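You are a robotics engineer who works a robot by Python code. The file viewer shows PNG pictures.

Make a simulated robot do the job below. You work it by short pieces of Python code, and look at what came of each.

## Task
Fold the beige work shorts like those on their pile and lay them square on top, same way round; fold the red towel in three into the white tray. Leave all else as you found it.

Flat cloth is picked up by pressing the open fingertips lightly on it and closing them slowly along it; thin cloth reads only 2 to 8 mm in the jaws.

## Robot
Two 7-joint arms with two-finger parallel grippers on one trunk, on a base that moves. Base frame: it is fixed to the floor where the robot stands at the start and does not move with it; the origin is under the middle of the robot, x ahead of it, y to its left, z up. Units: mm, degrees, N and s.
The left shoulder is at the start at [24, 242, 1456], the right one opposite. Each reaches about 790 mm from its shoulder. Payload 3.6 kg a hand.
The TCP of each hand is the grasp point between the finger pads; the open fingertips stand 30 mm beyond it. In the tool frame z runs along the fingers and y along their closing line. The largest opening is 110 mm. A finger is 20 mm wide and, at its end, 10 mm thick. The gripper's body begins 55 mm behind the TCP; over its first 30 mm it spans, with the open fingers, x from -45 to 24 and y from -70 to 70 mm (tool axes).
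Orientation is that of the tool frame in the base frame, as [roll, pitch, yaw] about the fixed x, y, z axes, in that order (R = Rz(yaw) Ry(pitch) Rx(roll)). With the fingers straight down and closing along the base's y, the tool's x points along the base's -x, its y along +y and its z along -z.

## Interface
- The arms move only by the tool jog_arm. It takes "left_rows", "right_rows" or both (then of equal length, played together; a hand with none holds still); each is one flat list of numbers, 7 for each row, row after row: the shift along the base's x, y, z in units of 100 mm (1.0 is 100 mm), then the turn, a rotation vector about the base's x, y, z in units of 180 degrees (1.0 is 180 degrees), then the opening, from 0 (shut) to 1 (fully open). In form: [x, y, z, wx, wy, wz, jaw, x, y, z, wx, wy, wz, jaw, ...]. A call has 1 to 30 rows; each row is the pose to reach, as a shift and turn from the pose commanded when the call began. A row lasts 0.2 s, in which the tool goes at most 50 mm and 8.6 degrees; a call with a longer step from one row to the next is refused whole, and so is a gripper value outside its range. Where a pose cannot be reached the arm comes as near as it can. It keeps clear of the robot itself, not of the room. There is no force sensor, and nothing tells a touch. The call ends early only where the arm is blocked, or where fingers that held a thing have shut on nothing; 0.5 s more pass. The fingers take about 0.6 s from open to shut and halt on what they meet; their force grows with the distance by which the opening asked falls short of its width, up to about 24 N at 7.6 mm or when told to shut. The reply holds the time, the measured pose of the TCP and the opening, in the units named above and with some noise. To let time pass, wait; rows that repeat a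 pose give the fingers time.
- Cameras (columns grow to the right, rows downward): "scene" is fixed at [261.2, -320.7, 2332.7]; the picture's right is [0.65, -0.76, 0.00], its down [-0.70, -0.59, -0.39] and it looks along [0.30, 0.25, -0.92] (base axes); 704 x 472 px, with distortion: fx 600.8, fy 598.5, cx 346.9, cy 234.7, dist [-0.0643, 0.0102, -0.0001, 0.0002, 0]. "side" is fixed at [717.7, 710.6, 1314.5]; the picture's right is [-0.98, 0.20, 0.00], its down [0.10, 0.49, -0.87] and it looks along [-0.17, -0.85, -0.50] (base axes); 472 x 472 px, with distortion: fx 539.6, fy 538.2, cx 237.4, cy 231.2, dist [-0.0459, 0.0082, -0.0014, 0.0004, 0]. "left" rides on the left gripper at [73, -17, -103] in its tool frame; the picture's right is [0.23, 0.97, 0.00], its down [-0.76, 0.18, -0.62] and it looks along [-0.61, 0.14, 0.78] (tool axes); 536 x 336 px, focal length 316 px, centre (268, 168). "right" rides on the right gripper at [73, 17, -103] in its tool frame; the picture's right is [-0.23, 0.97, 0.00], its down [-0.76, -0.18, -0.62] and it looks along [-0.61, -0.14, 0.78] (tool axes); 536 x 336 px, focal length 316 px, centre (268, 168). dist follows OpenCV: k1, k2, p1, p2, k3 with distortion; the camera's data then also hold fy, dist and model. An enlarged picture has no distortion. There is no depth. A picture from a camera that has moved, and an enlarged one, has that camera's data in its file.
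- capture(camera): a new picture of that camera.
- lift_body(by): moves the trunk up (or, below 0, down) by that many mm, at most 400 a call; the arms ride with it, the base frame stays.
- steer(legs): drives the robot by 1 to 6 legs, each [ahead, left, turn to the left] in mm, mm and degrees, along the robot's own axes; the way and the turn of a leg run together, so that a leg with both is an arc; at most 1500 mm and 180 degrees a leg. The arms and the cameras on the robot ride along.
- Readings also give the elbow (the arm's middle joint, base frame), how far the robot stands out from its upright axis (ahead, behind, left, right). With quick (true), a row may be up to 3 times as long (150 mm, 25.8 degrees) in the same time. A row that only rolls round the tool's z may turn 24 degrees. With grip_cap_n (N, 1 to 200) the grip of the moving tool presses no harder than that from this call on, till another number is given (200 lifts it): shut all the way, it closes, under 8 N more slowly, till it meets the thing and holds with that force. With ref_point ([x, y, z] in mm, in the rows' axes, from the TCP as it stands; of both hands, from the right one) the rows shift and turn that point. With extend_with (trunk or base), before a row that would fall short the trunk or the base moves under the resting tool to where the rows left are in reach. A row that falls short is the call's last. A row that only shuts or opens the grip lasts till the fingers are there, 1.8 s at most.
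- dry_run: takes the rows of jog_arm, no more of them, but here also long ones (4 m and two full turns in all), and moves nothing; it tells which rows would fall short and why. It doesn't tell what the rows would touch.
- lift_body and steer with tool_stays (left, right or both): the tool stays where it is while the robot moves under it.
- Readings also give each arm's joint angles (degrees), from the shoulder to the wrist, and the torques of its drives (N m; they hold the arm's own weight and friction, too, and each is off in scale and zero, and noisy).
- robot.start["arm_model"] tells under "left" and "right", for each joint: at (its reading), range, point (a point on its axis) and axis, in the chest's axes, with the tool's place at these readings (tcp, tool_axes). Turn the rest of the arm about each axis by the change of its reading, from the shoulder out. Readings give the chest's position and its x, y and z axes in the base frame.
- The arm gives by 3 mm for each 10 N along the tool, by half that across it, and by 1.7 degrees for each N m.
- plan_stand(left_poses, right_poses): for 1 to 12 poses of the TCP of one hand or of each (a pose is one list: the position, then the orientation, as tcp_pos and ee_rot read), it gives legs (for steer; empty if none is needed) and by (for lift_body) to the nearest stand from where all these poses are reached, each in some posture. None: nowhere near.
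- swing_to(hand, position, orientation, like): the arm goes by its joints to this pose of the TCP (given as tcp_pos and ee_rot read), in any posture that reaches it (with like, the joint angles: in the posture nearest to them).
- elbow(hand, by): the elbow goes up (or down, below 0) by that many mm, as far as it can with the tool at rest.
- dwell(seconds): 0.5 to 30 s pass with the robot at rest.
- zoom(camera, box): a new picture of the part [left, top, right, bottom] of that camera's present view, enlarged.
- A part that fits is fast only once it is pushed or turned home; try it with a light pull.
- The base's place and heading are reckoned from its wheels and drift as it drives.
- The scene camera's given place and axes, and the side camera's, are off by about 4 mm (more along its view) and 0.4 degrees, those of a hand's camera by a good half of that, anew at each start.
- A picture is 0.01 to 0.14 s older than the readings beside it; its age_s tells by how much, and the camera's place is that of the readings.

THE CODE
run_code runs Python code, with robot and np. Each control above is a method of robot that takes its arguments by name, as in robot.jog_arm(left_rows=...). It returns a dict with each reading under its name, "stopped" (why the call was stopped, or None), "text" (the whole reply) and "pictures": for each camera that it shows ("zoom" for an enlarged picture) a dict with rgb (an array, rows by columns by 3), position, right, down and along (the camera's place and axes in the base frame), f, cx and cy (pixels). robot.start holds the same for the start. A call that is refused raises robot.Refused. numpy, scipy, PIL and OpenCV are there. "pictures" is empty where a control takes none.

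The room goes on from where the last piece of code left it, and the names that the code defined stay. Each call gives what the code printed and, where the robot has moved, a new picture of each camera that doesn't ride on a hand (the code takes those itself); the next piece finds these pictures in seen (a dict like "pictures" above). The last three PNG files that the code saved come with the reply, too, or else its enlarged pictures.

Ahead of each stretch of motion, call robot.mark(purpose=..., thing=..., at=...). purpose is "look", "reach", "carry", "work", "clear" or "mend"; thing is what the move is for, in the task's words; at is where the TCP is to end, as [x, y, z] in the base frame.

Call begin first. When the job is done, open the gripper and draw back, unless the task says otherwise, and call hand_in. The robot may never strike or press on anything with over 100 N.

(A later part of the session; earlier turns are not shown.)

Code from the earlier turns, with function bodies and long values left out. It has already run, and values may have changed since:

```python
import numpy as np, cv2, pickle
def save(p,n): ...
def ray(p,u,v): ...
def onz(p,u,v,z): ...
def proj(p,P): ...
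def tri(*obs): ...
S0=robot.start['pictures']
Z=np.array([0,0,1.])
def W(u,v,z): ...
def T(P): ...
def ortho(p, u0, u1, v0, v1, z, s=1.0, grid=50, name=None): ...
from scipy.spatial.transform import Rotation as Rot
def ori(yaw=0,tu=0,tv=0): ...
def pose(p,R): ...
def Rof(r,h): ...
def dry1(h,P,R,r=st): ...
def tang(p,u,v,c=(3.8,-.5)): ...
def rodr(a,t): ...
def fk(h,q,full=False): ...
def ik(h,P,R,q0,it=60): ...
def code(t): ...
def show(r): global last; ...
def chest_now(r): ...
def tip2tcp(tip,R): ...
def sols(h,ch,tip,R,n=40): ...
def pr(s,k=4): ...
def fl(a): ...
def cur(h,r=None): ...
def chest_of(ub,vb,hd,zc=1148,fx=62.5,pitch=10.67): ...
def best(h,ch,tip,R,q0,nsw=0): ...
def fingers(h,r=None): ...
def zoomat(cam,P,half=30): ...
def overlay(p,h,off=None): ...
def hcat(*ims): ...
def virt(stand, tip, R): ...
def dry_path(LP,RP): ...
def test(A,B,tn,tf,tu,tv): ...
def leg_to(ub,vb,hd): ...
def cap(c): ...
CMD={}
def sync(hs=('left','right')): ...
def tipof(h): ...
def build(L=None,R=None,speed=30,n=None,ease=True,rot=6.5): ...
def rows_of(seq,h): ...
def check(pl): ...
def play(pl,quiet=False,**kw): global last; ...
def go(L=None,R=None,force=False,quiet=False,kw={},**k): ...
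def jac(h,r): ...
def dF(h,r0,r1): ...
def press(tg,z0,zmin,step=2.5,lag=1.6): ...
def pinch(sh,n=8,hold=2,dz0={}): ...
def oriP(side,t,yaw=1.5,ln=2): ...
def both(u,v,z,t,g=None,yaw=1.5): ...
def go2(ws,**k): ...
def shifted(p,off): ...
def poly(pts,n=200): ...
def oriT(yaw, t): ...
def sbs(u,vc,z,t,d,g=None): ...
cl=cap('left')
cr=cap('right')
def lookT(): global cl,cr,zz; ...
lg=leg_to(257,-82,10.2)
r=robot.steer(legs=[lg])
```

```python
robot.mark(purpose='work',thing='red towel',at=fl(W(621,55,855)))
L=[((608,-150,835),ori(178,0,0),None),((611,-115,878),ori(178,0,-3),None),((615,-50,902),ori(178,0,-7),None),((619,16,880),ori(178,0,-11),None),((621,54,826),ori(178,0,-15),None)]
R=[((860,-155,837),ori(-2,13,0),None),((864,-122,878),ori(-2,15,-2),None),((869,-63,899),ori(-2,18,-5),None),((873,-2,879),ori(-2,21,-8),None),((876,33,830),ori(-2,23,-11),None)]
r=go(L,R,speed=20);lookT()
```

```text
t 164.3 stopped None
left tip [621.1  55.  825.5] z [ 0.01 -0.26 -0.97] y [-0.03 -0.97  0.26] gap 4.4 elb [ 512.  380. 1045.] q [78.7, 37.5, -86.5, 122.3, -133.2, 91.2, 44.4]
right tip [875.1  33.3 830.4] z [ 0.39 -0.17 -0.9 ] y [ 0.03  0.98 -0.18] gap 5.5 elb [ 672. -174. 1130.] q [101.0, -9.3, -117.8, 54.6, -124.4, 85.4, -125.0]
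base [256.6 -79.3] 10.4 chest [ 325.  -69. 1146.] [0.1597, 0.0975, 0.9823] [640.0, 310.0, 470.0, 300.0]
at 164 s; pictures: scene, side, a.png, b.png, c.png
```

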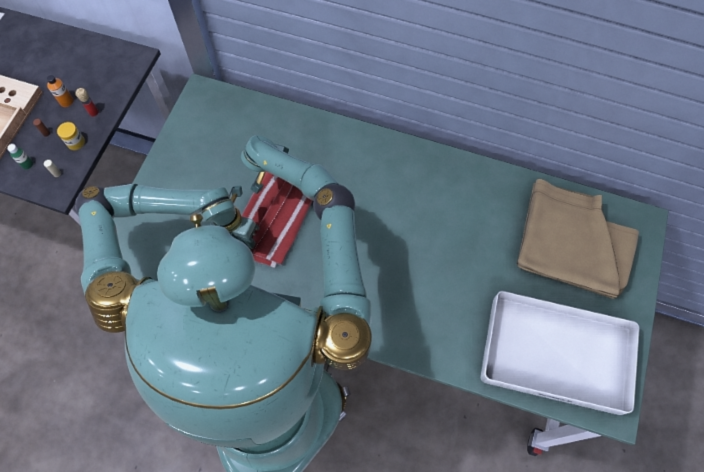

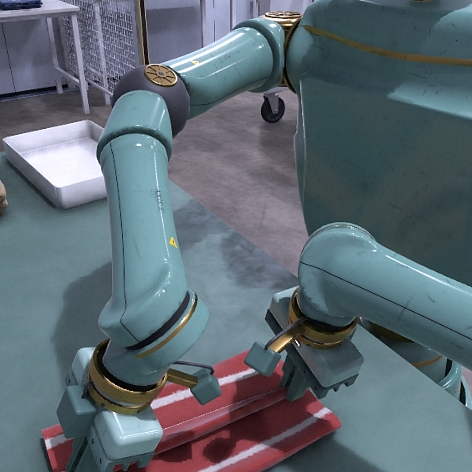

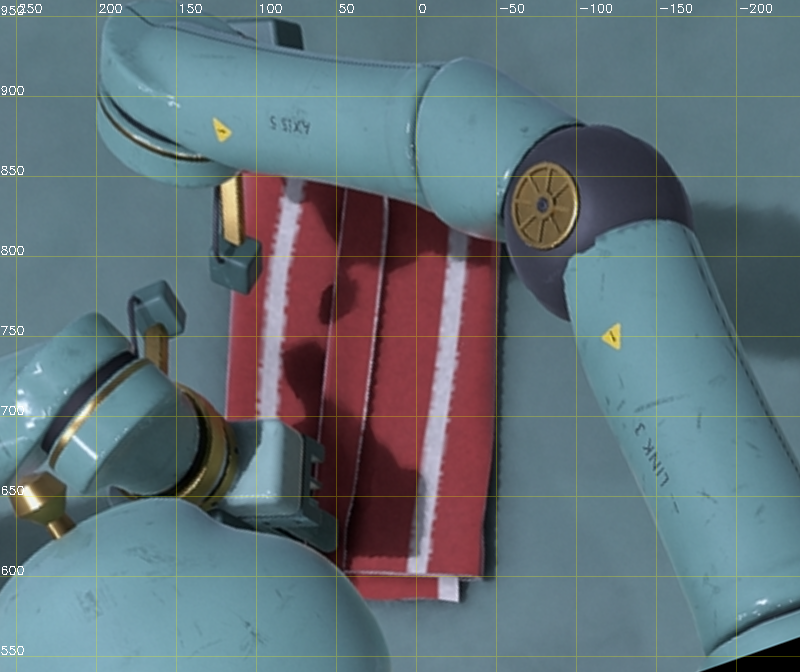

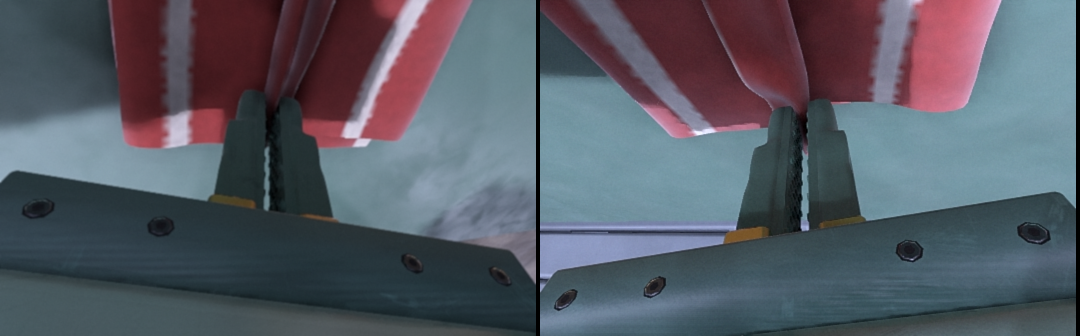

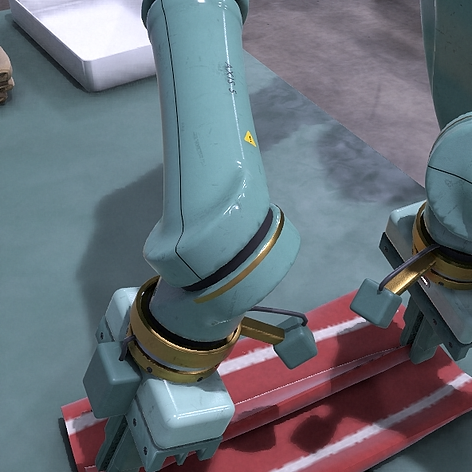

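```python
robot.mark(purpose='reach',thing='red towel',at=fl(W(622,80,842)))
L=[((621,68,830),None,30),((622,78,850),ori(178,0,-10),42),((623,84,872),ori(178,0,-3),50)]
R=[((876,46,834),None,30),((876,56,854),ori(-2,24,-7),42),((876,64,876),ori(-2,25,-2),50)]
r=go(L,R,speed=12);lookT()
```

```text
t 166.8 stopped None
left tip [622.6  84.9 871.8] z [-0.   -0.05 -1.  ] y [-0.03 -1.    0.05] gap 51.1 elb [ 537.  372. 1096.] q [91.0, 34.8, -89.7, 123.7, -132.3, 105.8, 43.2]
right tip [875.9  64.4 876.6] z [ 0.42 -0.03 -0.91] y [ 0.03  1.   -0.02] gap 50.3 elb [ 677. -186. 1155.] q [105.2, -6.7, -112.5, 59.8, -123.9, 82.1, -119.6]
base [256.6 -79.3] 10.5 chest [ 325.  -69. 1146.] [0.1597, 0.0974, 0.9823] [650.0, 310.0, 460.0, 300.0]
at 167 s; pictures: scene, side, a.png, b.png, c.png
```

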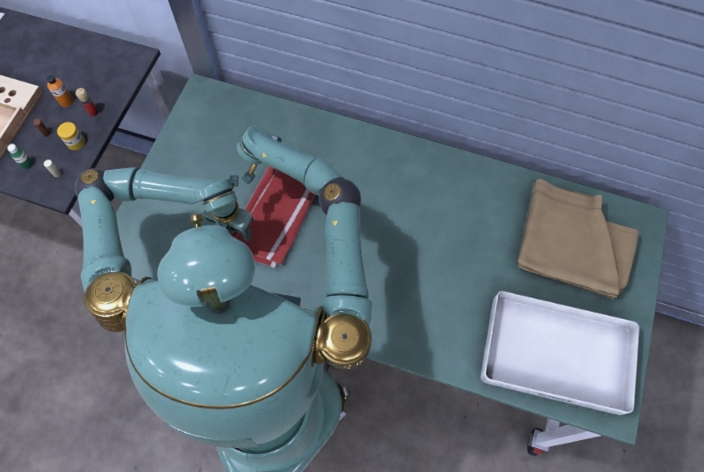

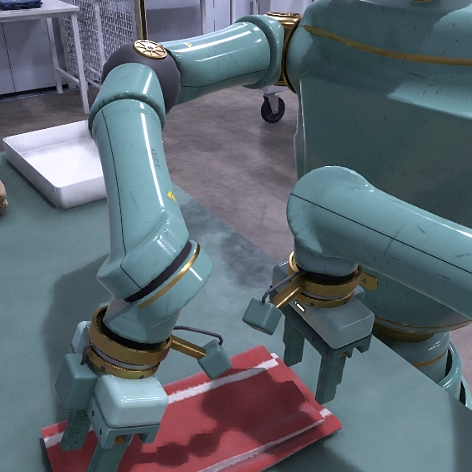

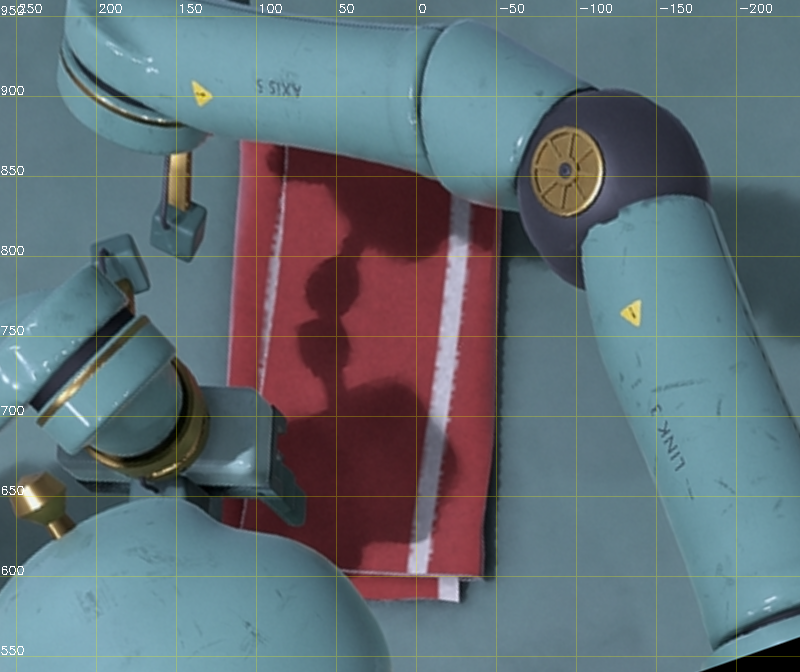

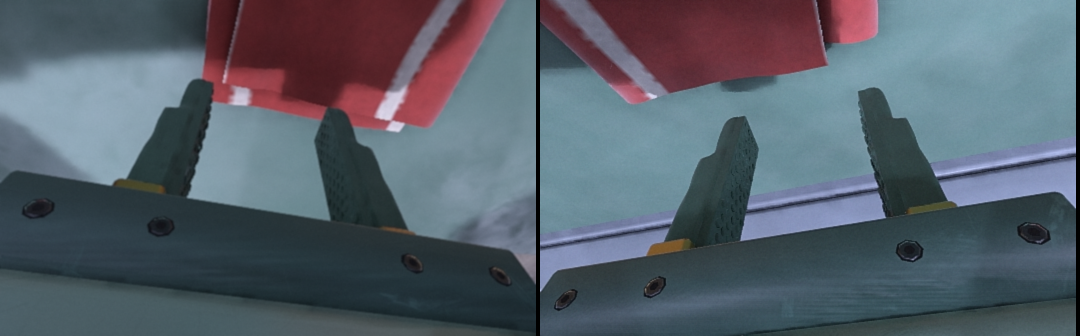

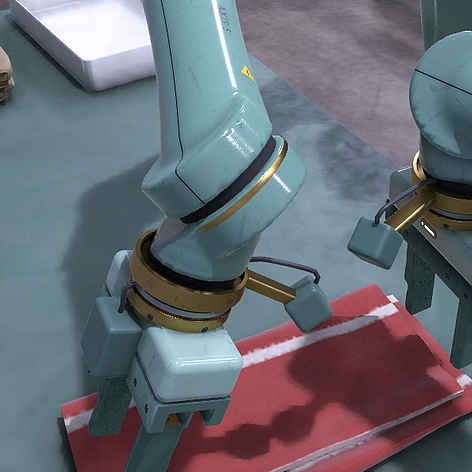

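```python
save(hcat(ortho(cl,540,760,-80,160,811,2.4,20),ortho(cr,760,960,-100,140,811,2.4,20)),'a.png')
def pair(c,z,ang,d,g=None,out=0,lnR=0):
    """ang: direction (deg from +u) from left hand to right hand; out: tips lean toward each other"""
    e=np.array([np.cos(np.radians(ang)),np.sin(np.radians(ang))]);Rz=Rot.from_rotvec(Z*np.radians(ang))
    return ((*(np.array(c)-e*d/2),z),Rz*ori(90,out,0),g),((*(np.array(c)+e*d/2),z),Rz*ori(-90,-out,lnR),g)
b=last['robot x, y, heading'];S_=np.r_[T([b[0],b[1],0])[:2],b[2]-21];Cs=np.array([256,-670,0.])
for out in (0,4):
    ws=[(S_,pair((748,33),870,-2,216,lnR=12)),(S_,pair((748,33),810,-2,216,lnR=12)),(S_,pair((748,33),810,-2,178,lnR=12)),(S_,pair((735,15),880,-10,178,out=out,lnR=6)),(S_,pair((680,-70),925,-45,178,out=out)),(S_,pair((621,-143),935,-74,178,out=out)),(Cs,pair((603,-799),935,-84.7,178,out=out)),(Cs,pair((603,-799),820,-84.7,178,out=out)),(Cs,pair((603,-799),820,-84.7,230,out=out))]
    print(out,dry_path([virt(s,*w[0][:2]) for s,w in ws],[virt(s,*w[1][:2]) for s,w in ws]))
```

```text
0 every row is in reach
4 every row is in reach
at 167 s; pictures: scene, side, a.png
```

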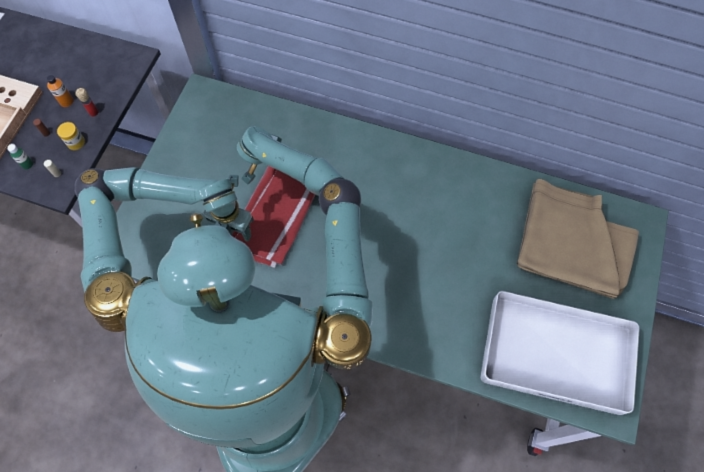

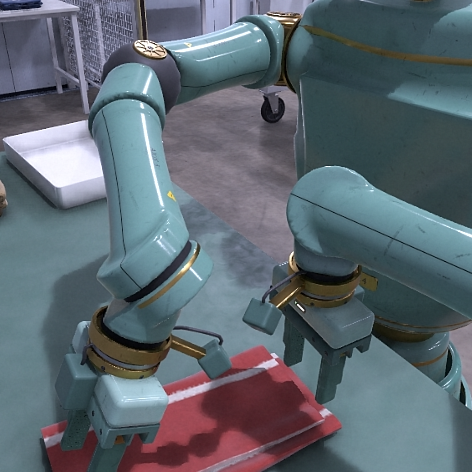

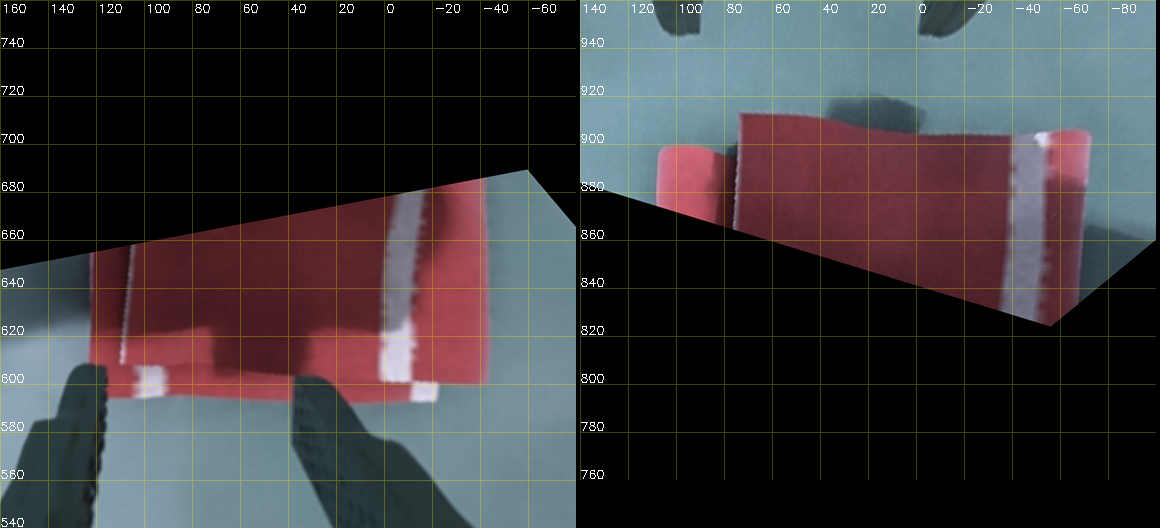

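```python
robot.mark(purpose='reach',thing='red towel',at=fl(W(640,40,841)))
RL=Rot.from_rotvec(Z*np.radians(-4))*ori(90,0,0);RR=Rot.from_rotvec(Z*np.radians(-4))*ori(-90,0,10)
L=[((634,55,862),ori(125,0,-1),54),((640,40,838),RL,56),((640,40,822),RL,56)]
R=[((860,38,865),ori(-55,10,6),54),((852,24,840),RR,56),((852,24,824),RR,56)]
r=go(L,R,speed=16)
if r: press({'left':(640,40,0),'right':(852,24,1.7)},813.5,803,step=2.5,lag=2.0)
lookT()
```

```text
t 171.3 stopped None
left tip [639.3  40.1 822. ] z [-0. -0. -1.] y [-1.    0.07 -0.  ] gap 57.0 elb [ 579.  312. 1122.] q [98.6, 21.4, -106.8, 113.9, -125.4, 89.0, -36.5]
right tip [851.7  24.1 824.7] z [ 0.02  0.17 -0.98] y [ 1.   -0.07  0.  ] gap 56.2 elb [ 691. -253. 1086.] q [90.7, 6.3, -92.2, 58.0, -118.0, 86.3, -49.3]
base [256.7 -79.2] 10.5 chest [ 325.  -69. 1146.] [0.16, 0.0975, 0.9823] [660.0, 310.0, 390.0, 310.0]
left cmd 813.5 meas 813.8 dF [ 0.  0. -0.]
right cmd 813.5 meas 814.3 dF [ 0.  0. -0.]
left cmd 811.0 meas 811.7 dF [0.8 1.9 4.1]
right cmd 811.0 meas 812.6 dF [-0.4  0.   2.1]
left cmd 808.5 meas 810.2 dF [0.5 2.5 8. ]
right cmd 808.5 meas 810.6 dF [-0.5  0.1  3.5]
left cmd 806.0 meas 809.1 dF [ 1.6  1.8 10.3]
right cmd 806.0 meas 809.8 dF [-1.4 -0.7  7.6]
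at 174 s; pictures: scene, side, a.png, b.png, c.png
```

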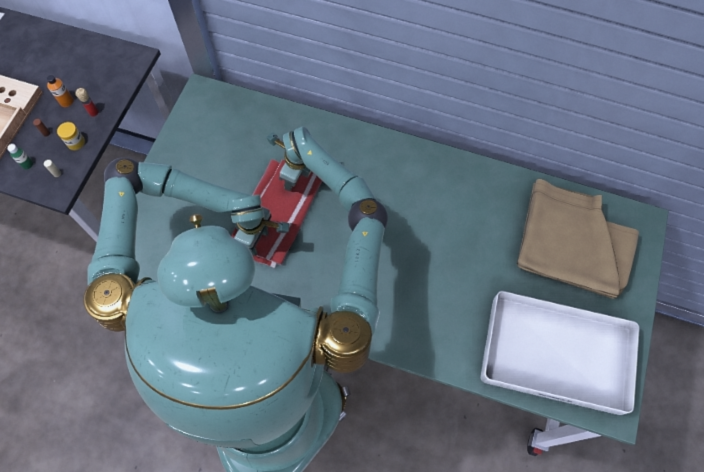

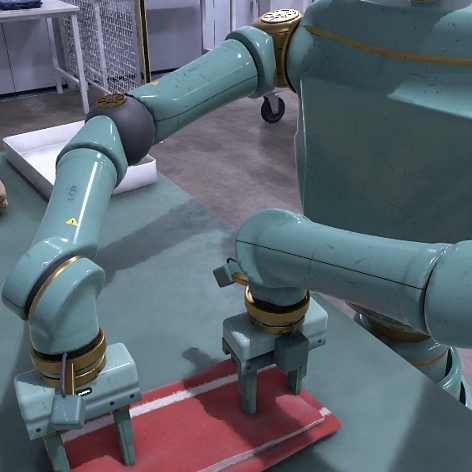

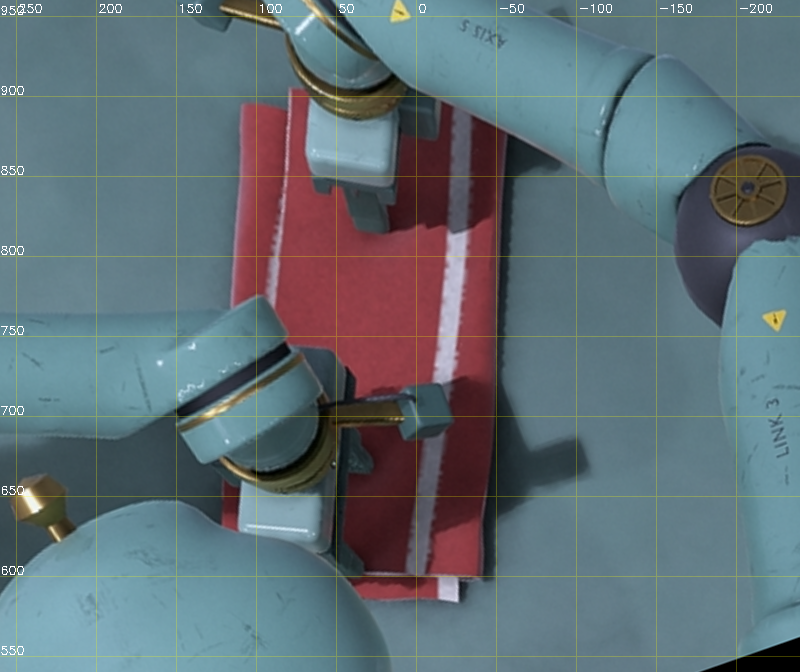

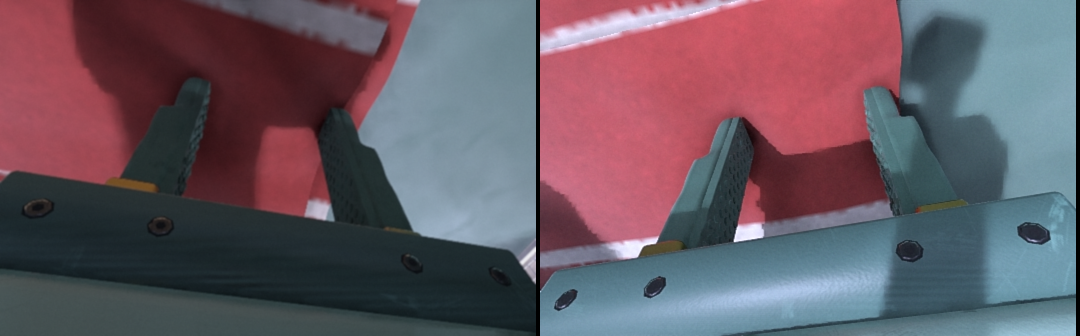

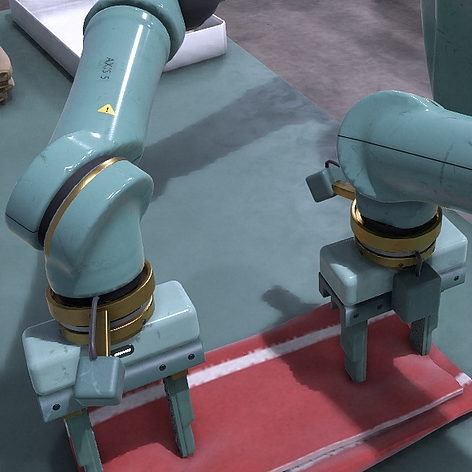

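```python
pl={};e=np.array([np.cos(np.radians(-4)),np.sin(np.radians(-4)),0])
gs=[51,46,41,36,31,26,21,16,8,0,0,0]
for h,s in(('left',1),('right',-1)):
    t0=tipof(h);R=CMD[h][1];pl[h]=[(tip2tcp(t0+s*e*(56-max(g,20))/2,R),R,g) for g in gs]
print(check(pl));play(pl);lookT()
```

```text
every row is in reach
t 176.9 stopped None
left tip [657.   38.2 809.2] z [ 0.   -0.01 -1.  ] y [-1.    0.07 -0.  ] gap 13.7 elb [ 582.  306. 1115.] q [97.1, 20.1, -107.2, 108.8, -125.0, 87.3, -39.1]
right tip [832.4  25.8 812.7] z [ 0.    0.17 -0.98] y [ 1.   -0.06 -0.01] gap 13.3 elb [ 691. -260. 1078.] q [89.2, 7.5, -92.8, 62.3, -118.9, 85.2, -45.9]
base [256.6 -79.3] 10.5 chest [ 323.  -69. 1146.] [0.1588, 0.0968, 0.9825] [640.0, 310.0, 390.0, 320.0]
at 177 s; pictures: scene, side, a.png, b.png, c.png
```

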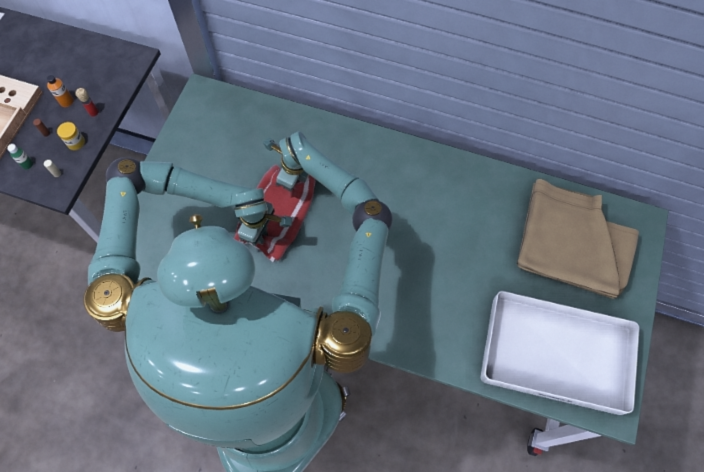

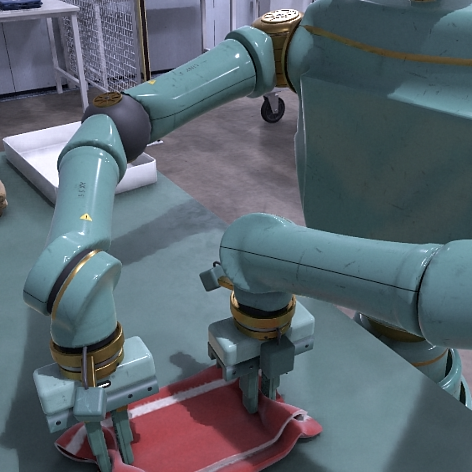

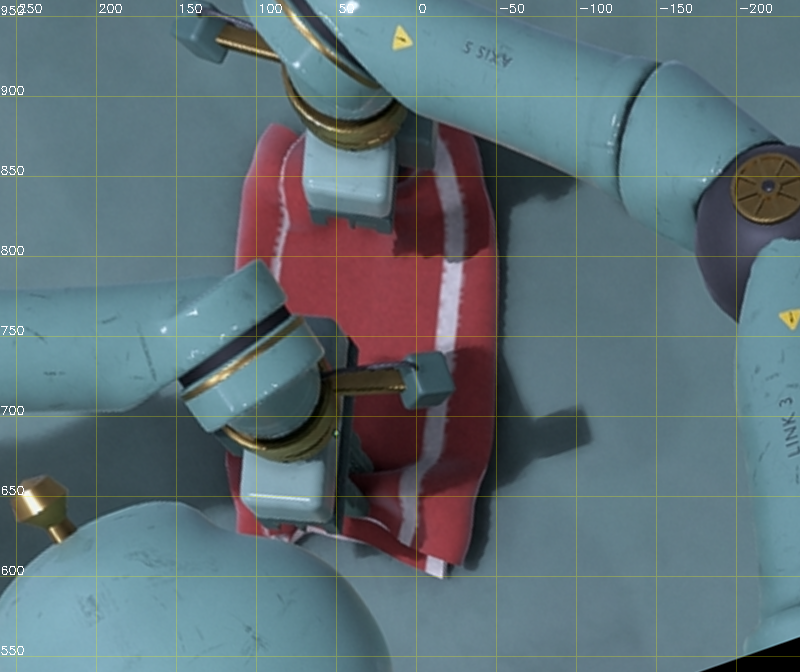

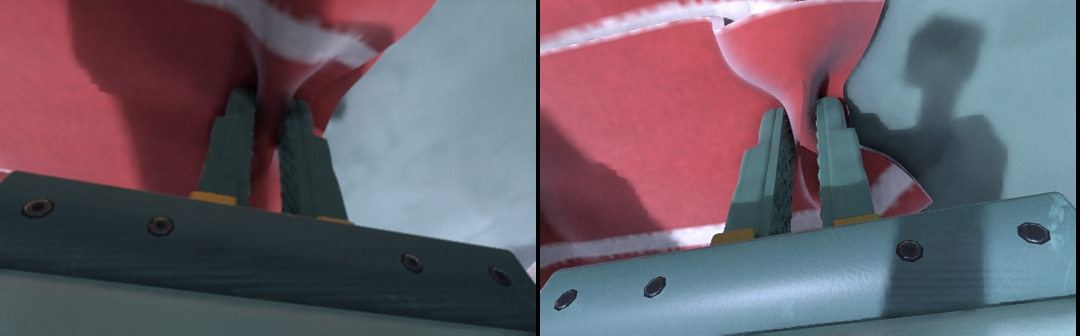

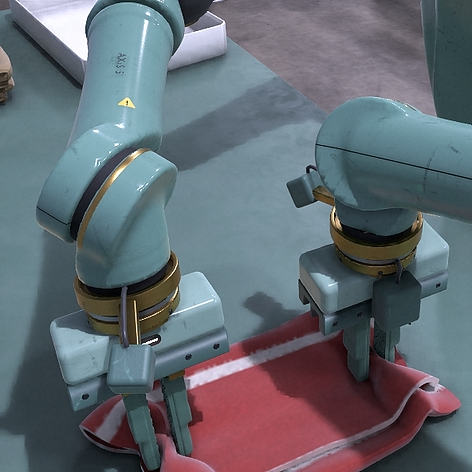

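```python
robot.mark(purpose='carry',thing='red towel',at=fl(W(595,-712,845)))
w=pair((744,31),868,-4,172,lnR=5)
go2([w],speed=12);lookT()
```

```text
t 178.8 stopped None
left tip [658.1  37.  868.2] z [-0.  0. -1.] y [-1.    0.06  0.  ] gap 13.3 elb [ 582.  309. 1152.] q [103.9, 20.8, -103.4, 111.7, -119.4, 92.6, -41.0]
right tip [829.2  25.  868.6] z [ 0.01  0.09 -1.  ] y [ 1.   -0.07 -0.  ] gap 12.2 elb [ 695. -250. 1117.] q [96.5, 5.8, -93.6, 63.6, -119.5, 95.6, -46.8]
base [256.6 -79.3] 10.5 chest [ 325.  -69. 1146.] [0.16, 0.0975, 0.9823] [640.0, 310.0, 390.0, 310.0]
at 179 s; pictures: scene, side, a.png, b.png, c.png
```

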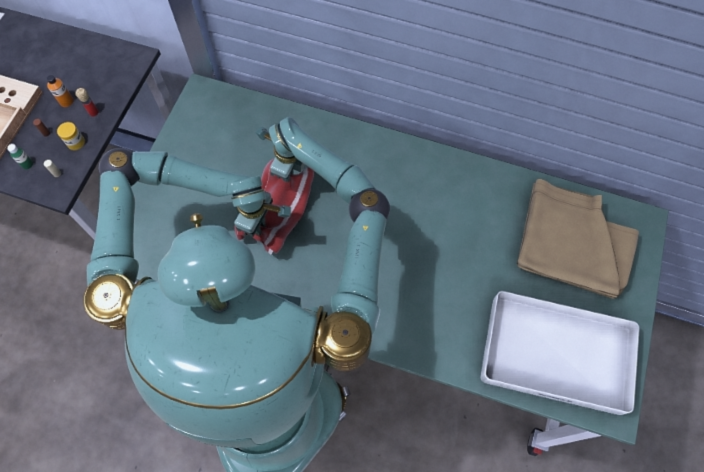

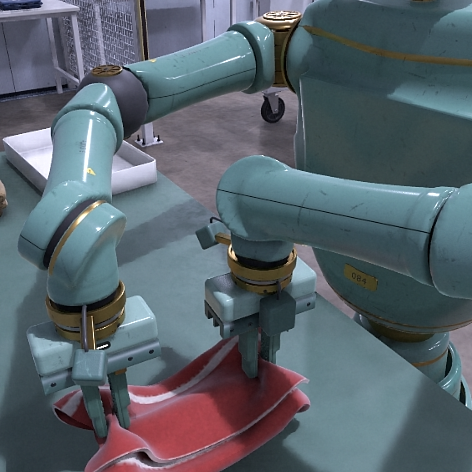

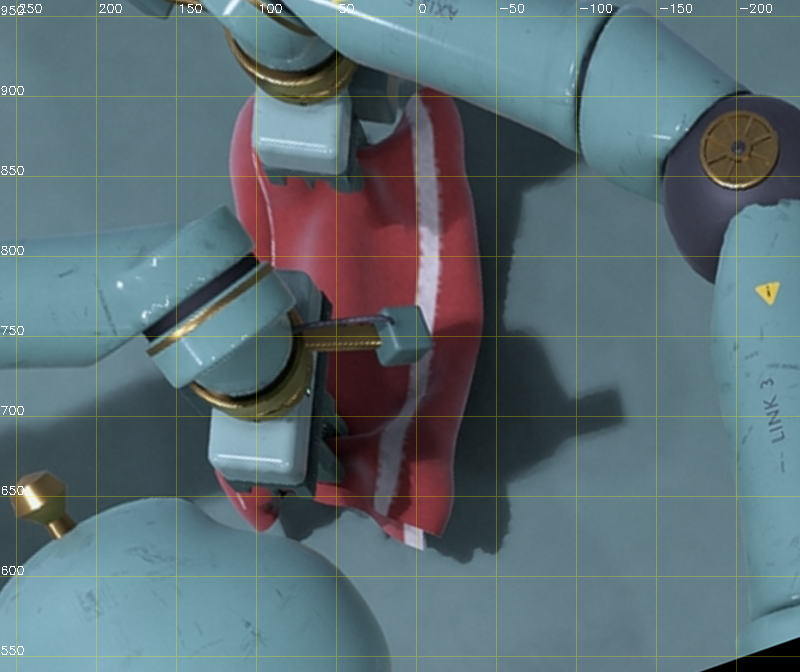

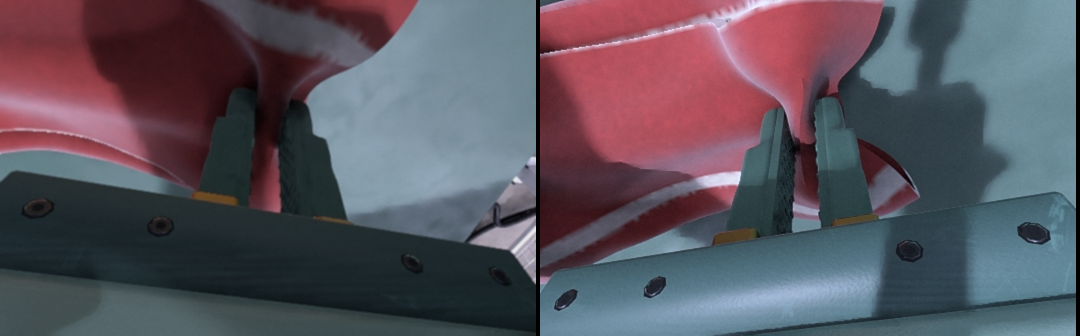

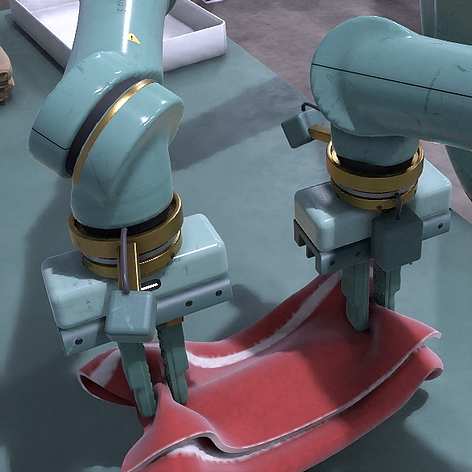

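```python
ws=[pair((744+(621-744)*s,31+(-143-31)*s),868+(945-868)*min(1,s*1.8),-4-70*s,173,lnR=5*(1-min(1,2*s))) for s in np.linspace(1/7,1,7)]
r=go2(ws,speed=22,rot=5)
if r and min(r['left_finger_gap'],r['right_finger_gap'])>9:
    lg=leg_to(256,-672,0);print(lg)
    r=robot.steer(legs=[lg]);show(r);sync()
cl=cap('left');cr=cap('right');save(hcat(cl['rgb'],cr['rgb']),'b.png')
save(robot.zoom(camera='side',box=[0,50,190,240])['pictures']['zoom'],'c.png')
zz=robot.zoom(camera='scene',box=[470,250,670,430])['pictures']['zoom'];save(zz,'a.png')
```

```text
t 183.4 stopped None
left tip [597.3 -60.4 944.8] z [-0.  0. -1.] y [-0.27  0.96  0.  ] gap 12.9 elb [ 599.  223. 1222.] q [116.3, 4.7, -98.5, 113.7, -105.9, 92.4, -95.5]
right tip [ 644.8 -225.7  945.1] z [-0. -0. -1.] y [ 0.28 -0.96  0.  ] gap 11.5 elb [ 621. -512. 1142.] q [99.5, 57.4, -83.1, 138.0, -124.8, 116.2, 35.9]
base [256.7 -79.2] 10.5 chest [ 325.  -69. 1146.] [0.1601, 0.0974, 0.9823] [460.0, 310.0, 310.0, 550.0]
[-55.0, -591.0, -10.5]
t 187.5 stopped None
left tip [ 590.9 -701.8  945.1] z [-0.  0. -1.] y [-0.09  1.    0.  ] gap 12.9 elb [ 646. -424. 1223.] q [116.4, 4.8, -98.5, 113.9, -105.9, 92.4, -95.4]
right tip [ 606.5 -874.   945.7] z [-0. -0. -1.] y [ 0.09 -1.    0.  ] gap 11.5 elb [  530. -1151.  1142.] q [99.5, 57.5, -83.0, 138.0, -124.7, 116.2, 36.1]
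base [ 254.  -657.7] -0.6 chest [ 322. -660. 1146.] [0.1752, 0.066, 0.9823] [460.0, 310.0, 310.0, 550.0]
at 188 s; pictures: scene, side, b.png, c.png, a.png
```

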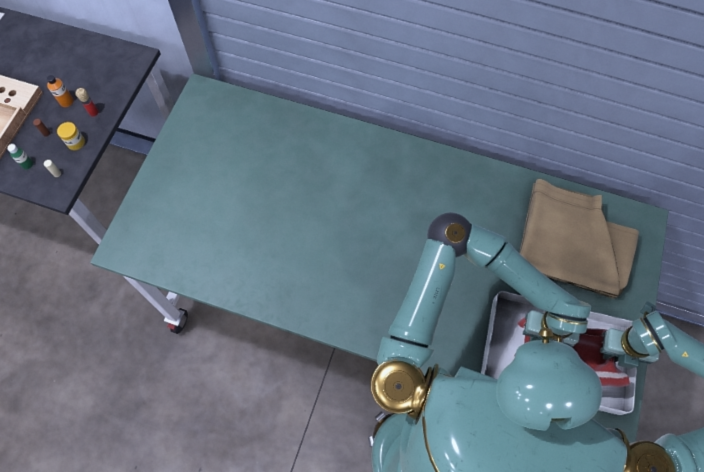

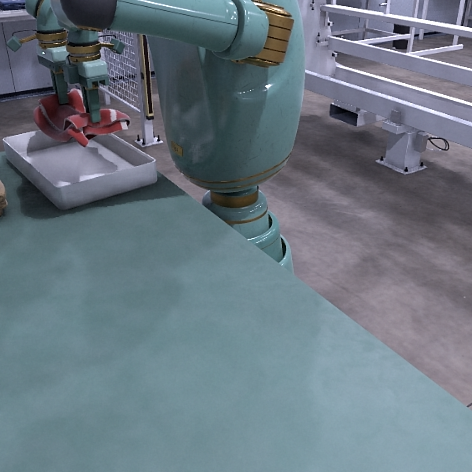

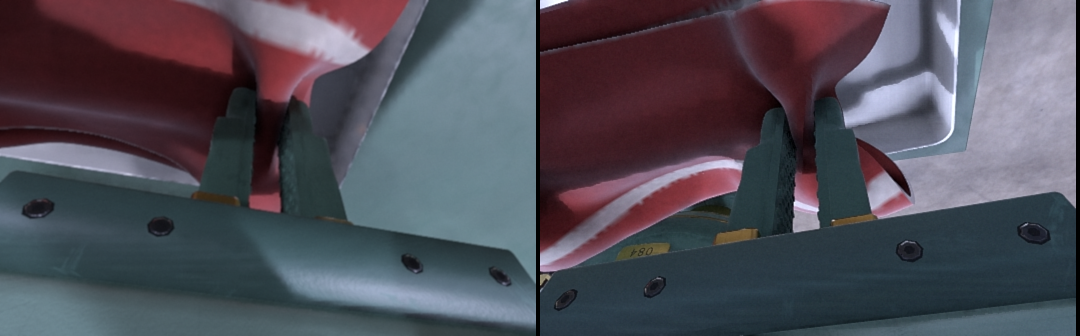

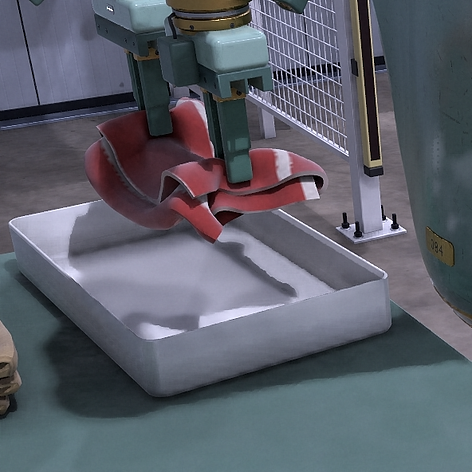

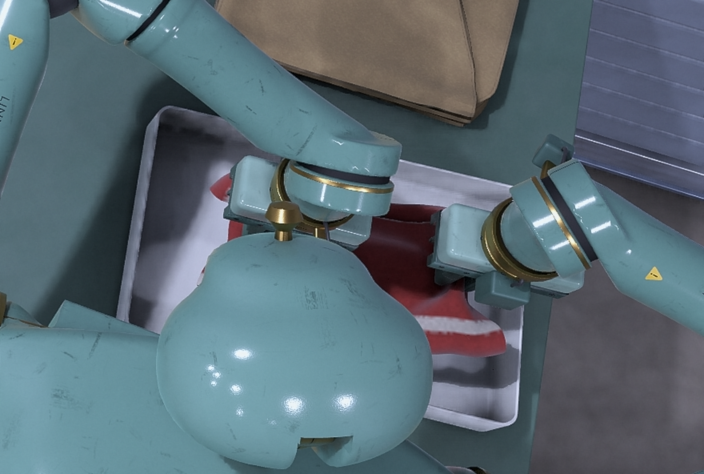

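```python
for z in (855,):
    print('right cam',[T(onz(cr,*uv,z)).round() for uv in [(423,3),(415,130),(395,146),(335,153)]])
    print('left cam',[T(onz(cl,*uv,z)).round() for uv in [(432,2),(342,186),(10,158),(170,183)]])
save(hcat(ortho(cl,460,800,-900,-560,855,1.5,20),ortho(cr,440,780,-1040,-700,855,1.5,20)),'a.png')
ortho(S0['scene'],440,780,-1040,-560,857,2,20,'b.png');
save(hcat(overlay(zoomat('side',fingers('left').mean((0,1)),30),'left'),overlay(zoomat('side',fingers('right').mean((0,1)),30),'right')),'c.png')
```

```text
right cam [array([ 624., -977.,  855.]), array([ 526., -986.,  855.]), array([ 512., -971.,  855.]), array([ 512., -920.,  855.])]
left cam [array([ 528., -612.,  855.]), array([ 688., -595.,  855.]), array([ 749., -888.,  855.]), array([ 735., -750.,  855.])]
at 188 s; pictures: a.png, b.png, c.png
```

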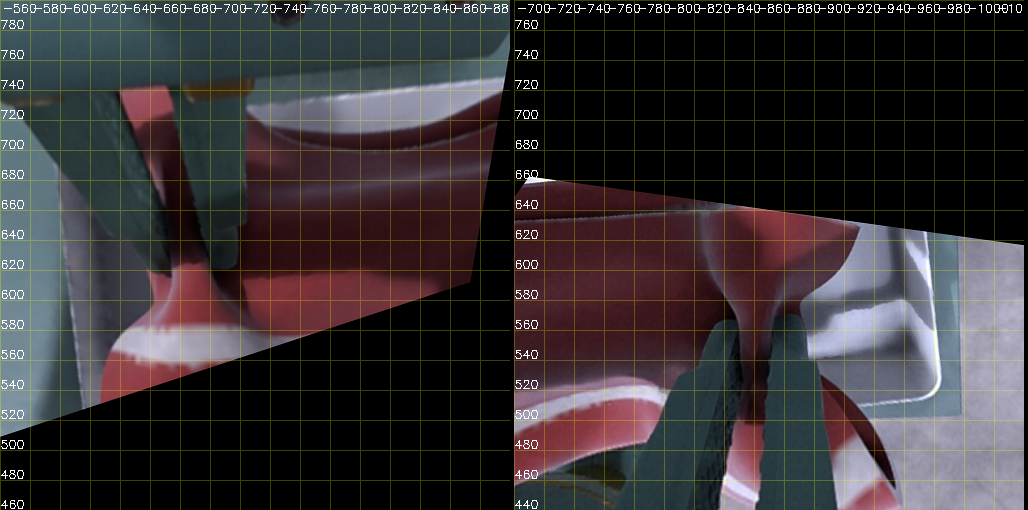

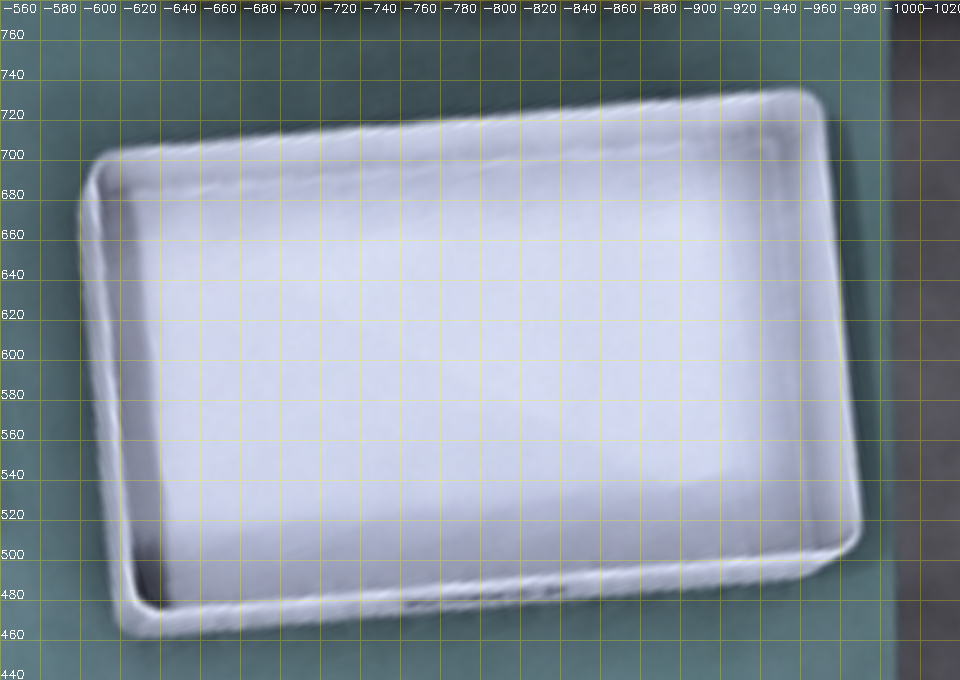

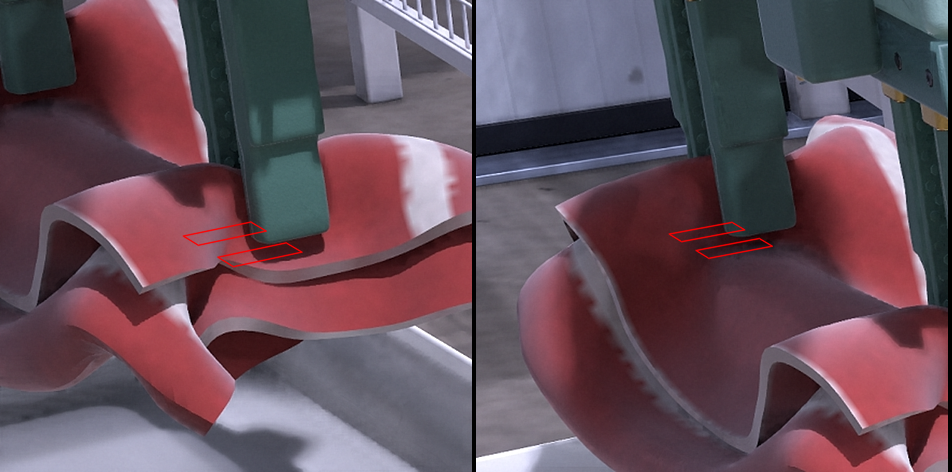

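```python
r=go2([pair((612,-791),905,-84.9,175),pair((615,-791),860,-84.9,177),pair((615,-791),824,-84.9,177)],speed=13)
tl,tr=tipof('left'),tipof('right')
press({'left':(tl[0],tl[1],0),'right':(tr[0],tr[1],0)},819,806,step=2.5,lag=.9)
def lookB():
    global cl,cr,zz
    cl=cap('left');cr=cap('right');save(hcat(cl['rgb'],cr['rgb']),'b.png')
    save(robot.zoom(camera='side',box=[0,70,170,240])['pictures']['zoom'],'c.png')
    zz=robot.zoom(camera='scene',box=[470,270,660,430])['pictures']['zoom'];save(zz,'a.png')
lookB()
```

```text
t 190.4 stopped None
left tip [ 607.2 -703.8  824.5] z [ 0.  0. -1.] y [-0.09  1.    0.  ] gap 12.9 elb [ 655. -439. 1150.] q [104.1, 1.7, -111.1, 108.0, -117.1, 81.9, -91.6]
right tip [ 622.8 -879.2  823.9] z [-0.  0. -1.] y [ 0.09 -1.   -0.  ] gap 11.8 elb [  523. -1149.  1083.] q [83.3, 56.9, -91.8, 131.5, -139.5, 101.2, 38.8]
base [ 254.  -657.5] -0.6 chest [ 322. -660. 1146.] [0.1753, 0.0656, 0.9823] [470.0, 310.0, 300.0, 550.0]
left cmd 819 meas 819.7 dF [ 0.  0. -0.]
right cmd 819 meas 820.6 dF [ 0.  0. -0.]
left cmd 816.5 meas 817.3 dF [-0.4 -0.7  2.8]
right cmd 816.5 meas 819.3 dF [-0.7 -1.9  2.9]
left cmd 814.0 meas 815.5 dF [-0.5  0.5  3.2]
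left cmd 811.5 meas 814.3 dF [-0.3 -1.3  9.7]
at 193 s; pictures: scene, side, b.png, c.png, a.png
```

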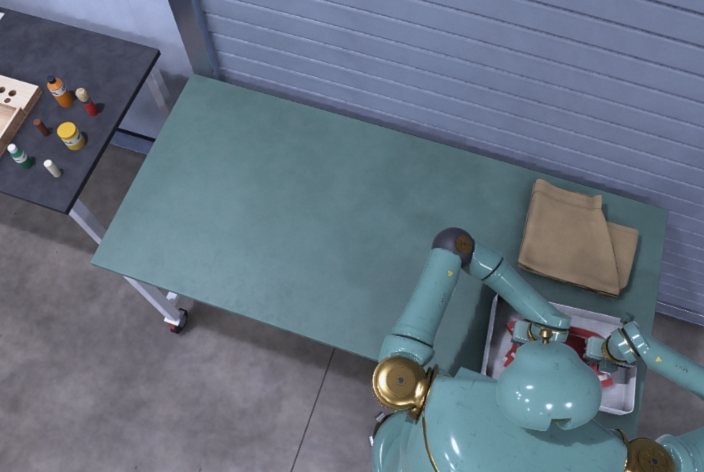

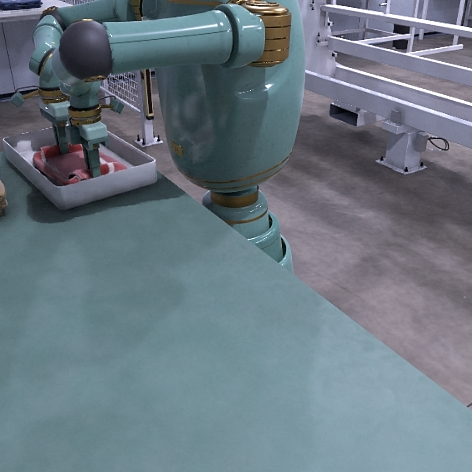

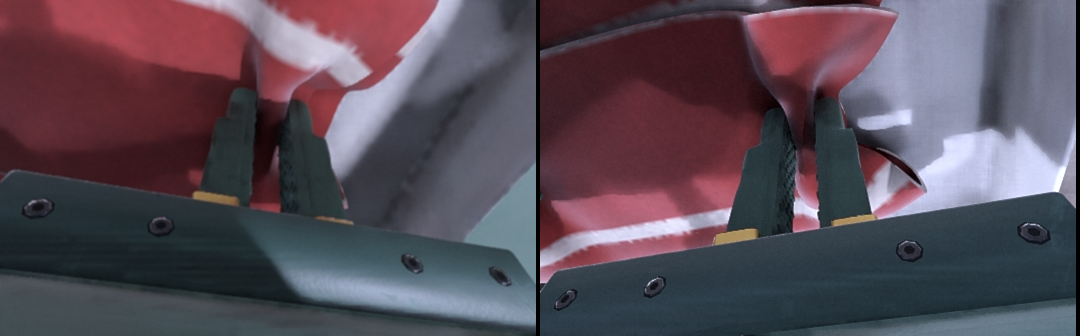

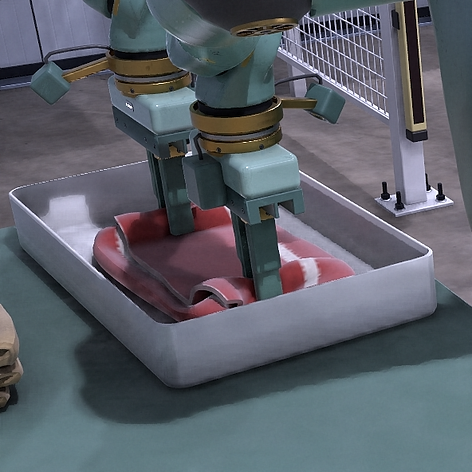

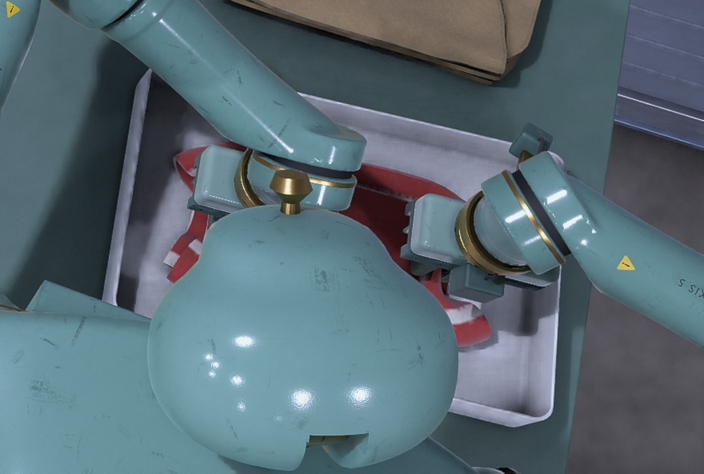

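```python
robot.mark(purpose='clear',thing='red towel',at=fl(W(640,-660,990)))
e=np.array([np.cos(np.radians(-84.9)),np.sin(np.radians(-84.9)),0]);pl={}
gs=[14,21,28,35,42,49,56,56]
for h,s,dz in(('left',-1,2.5),('right',1,0)):
    t0=tipof(h)+[0,0,dz];R=CMD[h][1];pl[h]=[(tip2tcp(t0+s*e*(g-13)/2,R),R,g) for g in gs]
    t1=t0+s*e*21.5
    pl[h]+=[(tip2tcp(t1+s*e*k+[0,0,z],R),R,56) for k,z in[(1,8),(3,25),(5,50),(6,80),(6,105),(6,115)]]
print(check(pl));play(pl);lookB()
```

```text
every row is in reach
t 195.8 stopped None
left tip [ 605.3 -675.5  929.8] z [ 0. -0. -1.] y [-0.09  1.   -0.  ] gap 55.5 elb [ 647. -397. 1218.] q [115.9, 9.6, -101.6, 116.5, -107.1, 89.9, -96.9]
right tip [ 624.9 -906.4  932.2] z [ 0. -0. -1.] y [ 0.09 -1.    0.  ] gap 55.5 elb [  503. -1169.  1135.] q [97.2, 63.2, -83.6, 134.8, -126.7, 114.5, 28.1]
base [ 253.9 -657.5] -0.6 chest [ 322. -660. 1145.] [0.1758, 0.0658, 0.9822] [470.0, 310.0, 330.0, 570.0]
at 196 s; pictures: scene, side, b.png, c.png, a.png
```

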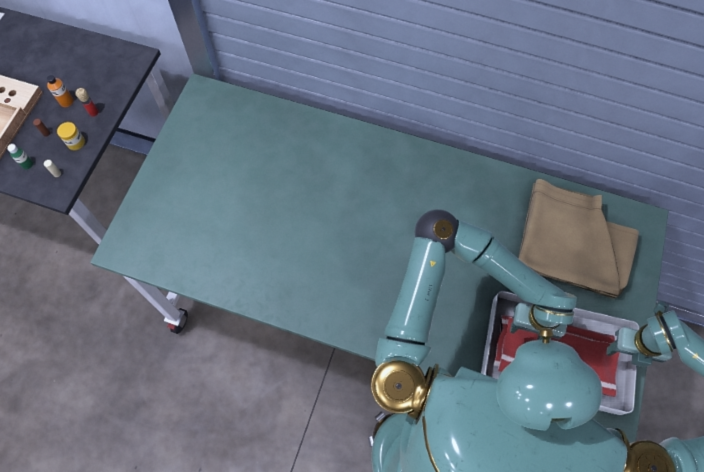

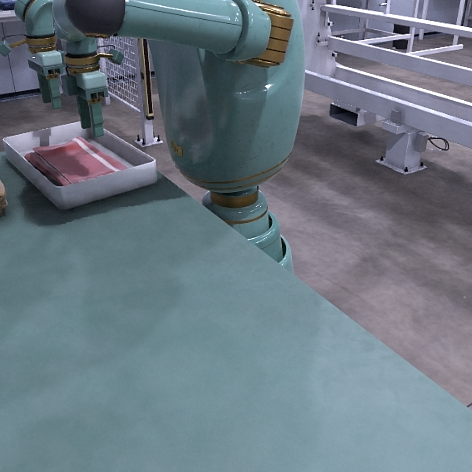

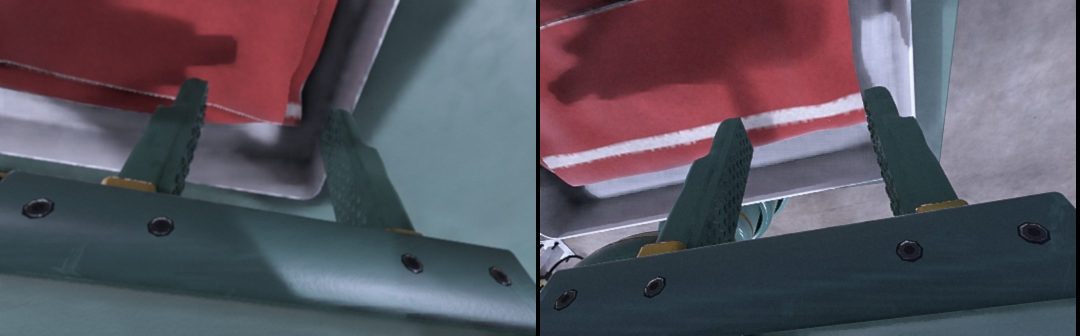

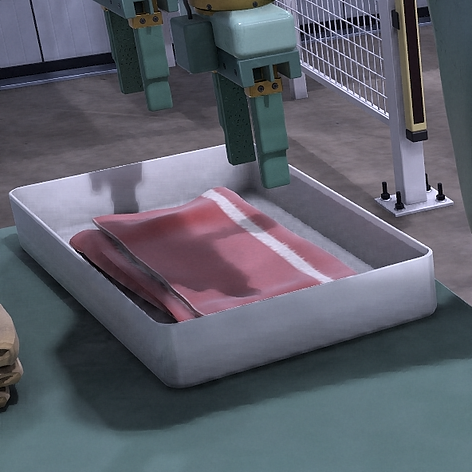

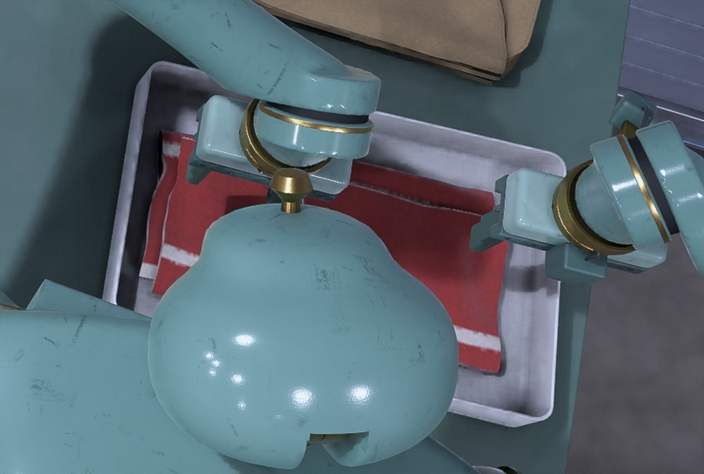

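```python
for n,uv in [('caster',(272,122)),('foot',(401,168)),('post',(148,143)),('fork',(345,125)),('right',(471,200))]: print(n,T(onz(S0['side'],*uv,0)).round())
```

```text
caster [-1440. -2799.     0.]
foot [-1594. -1647.     0.]
post [ -456. -2893.     0.]
fork [-1863. -2448.     0.]
right [-1583. -1126.     0.]
at 196 s; pictures: none, as the robot has not moved
```

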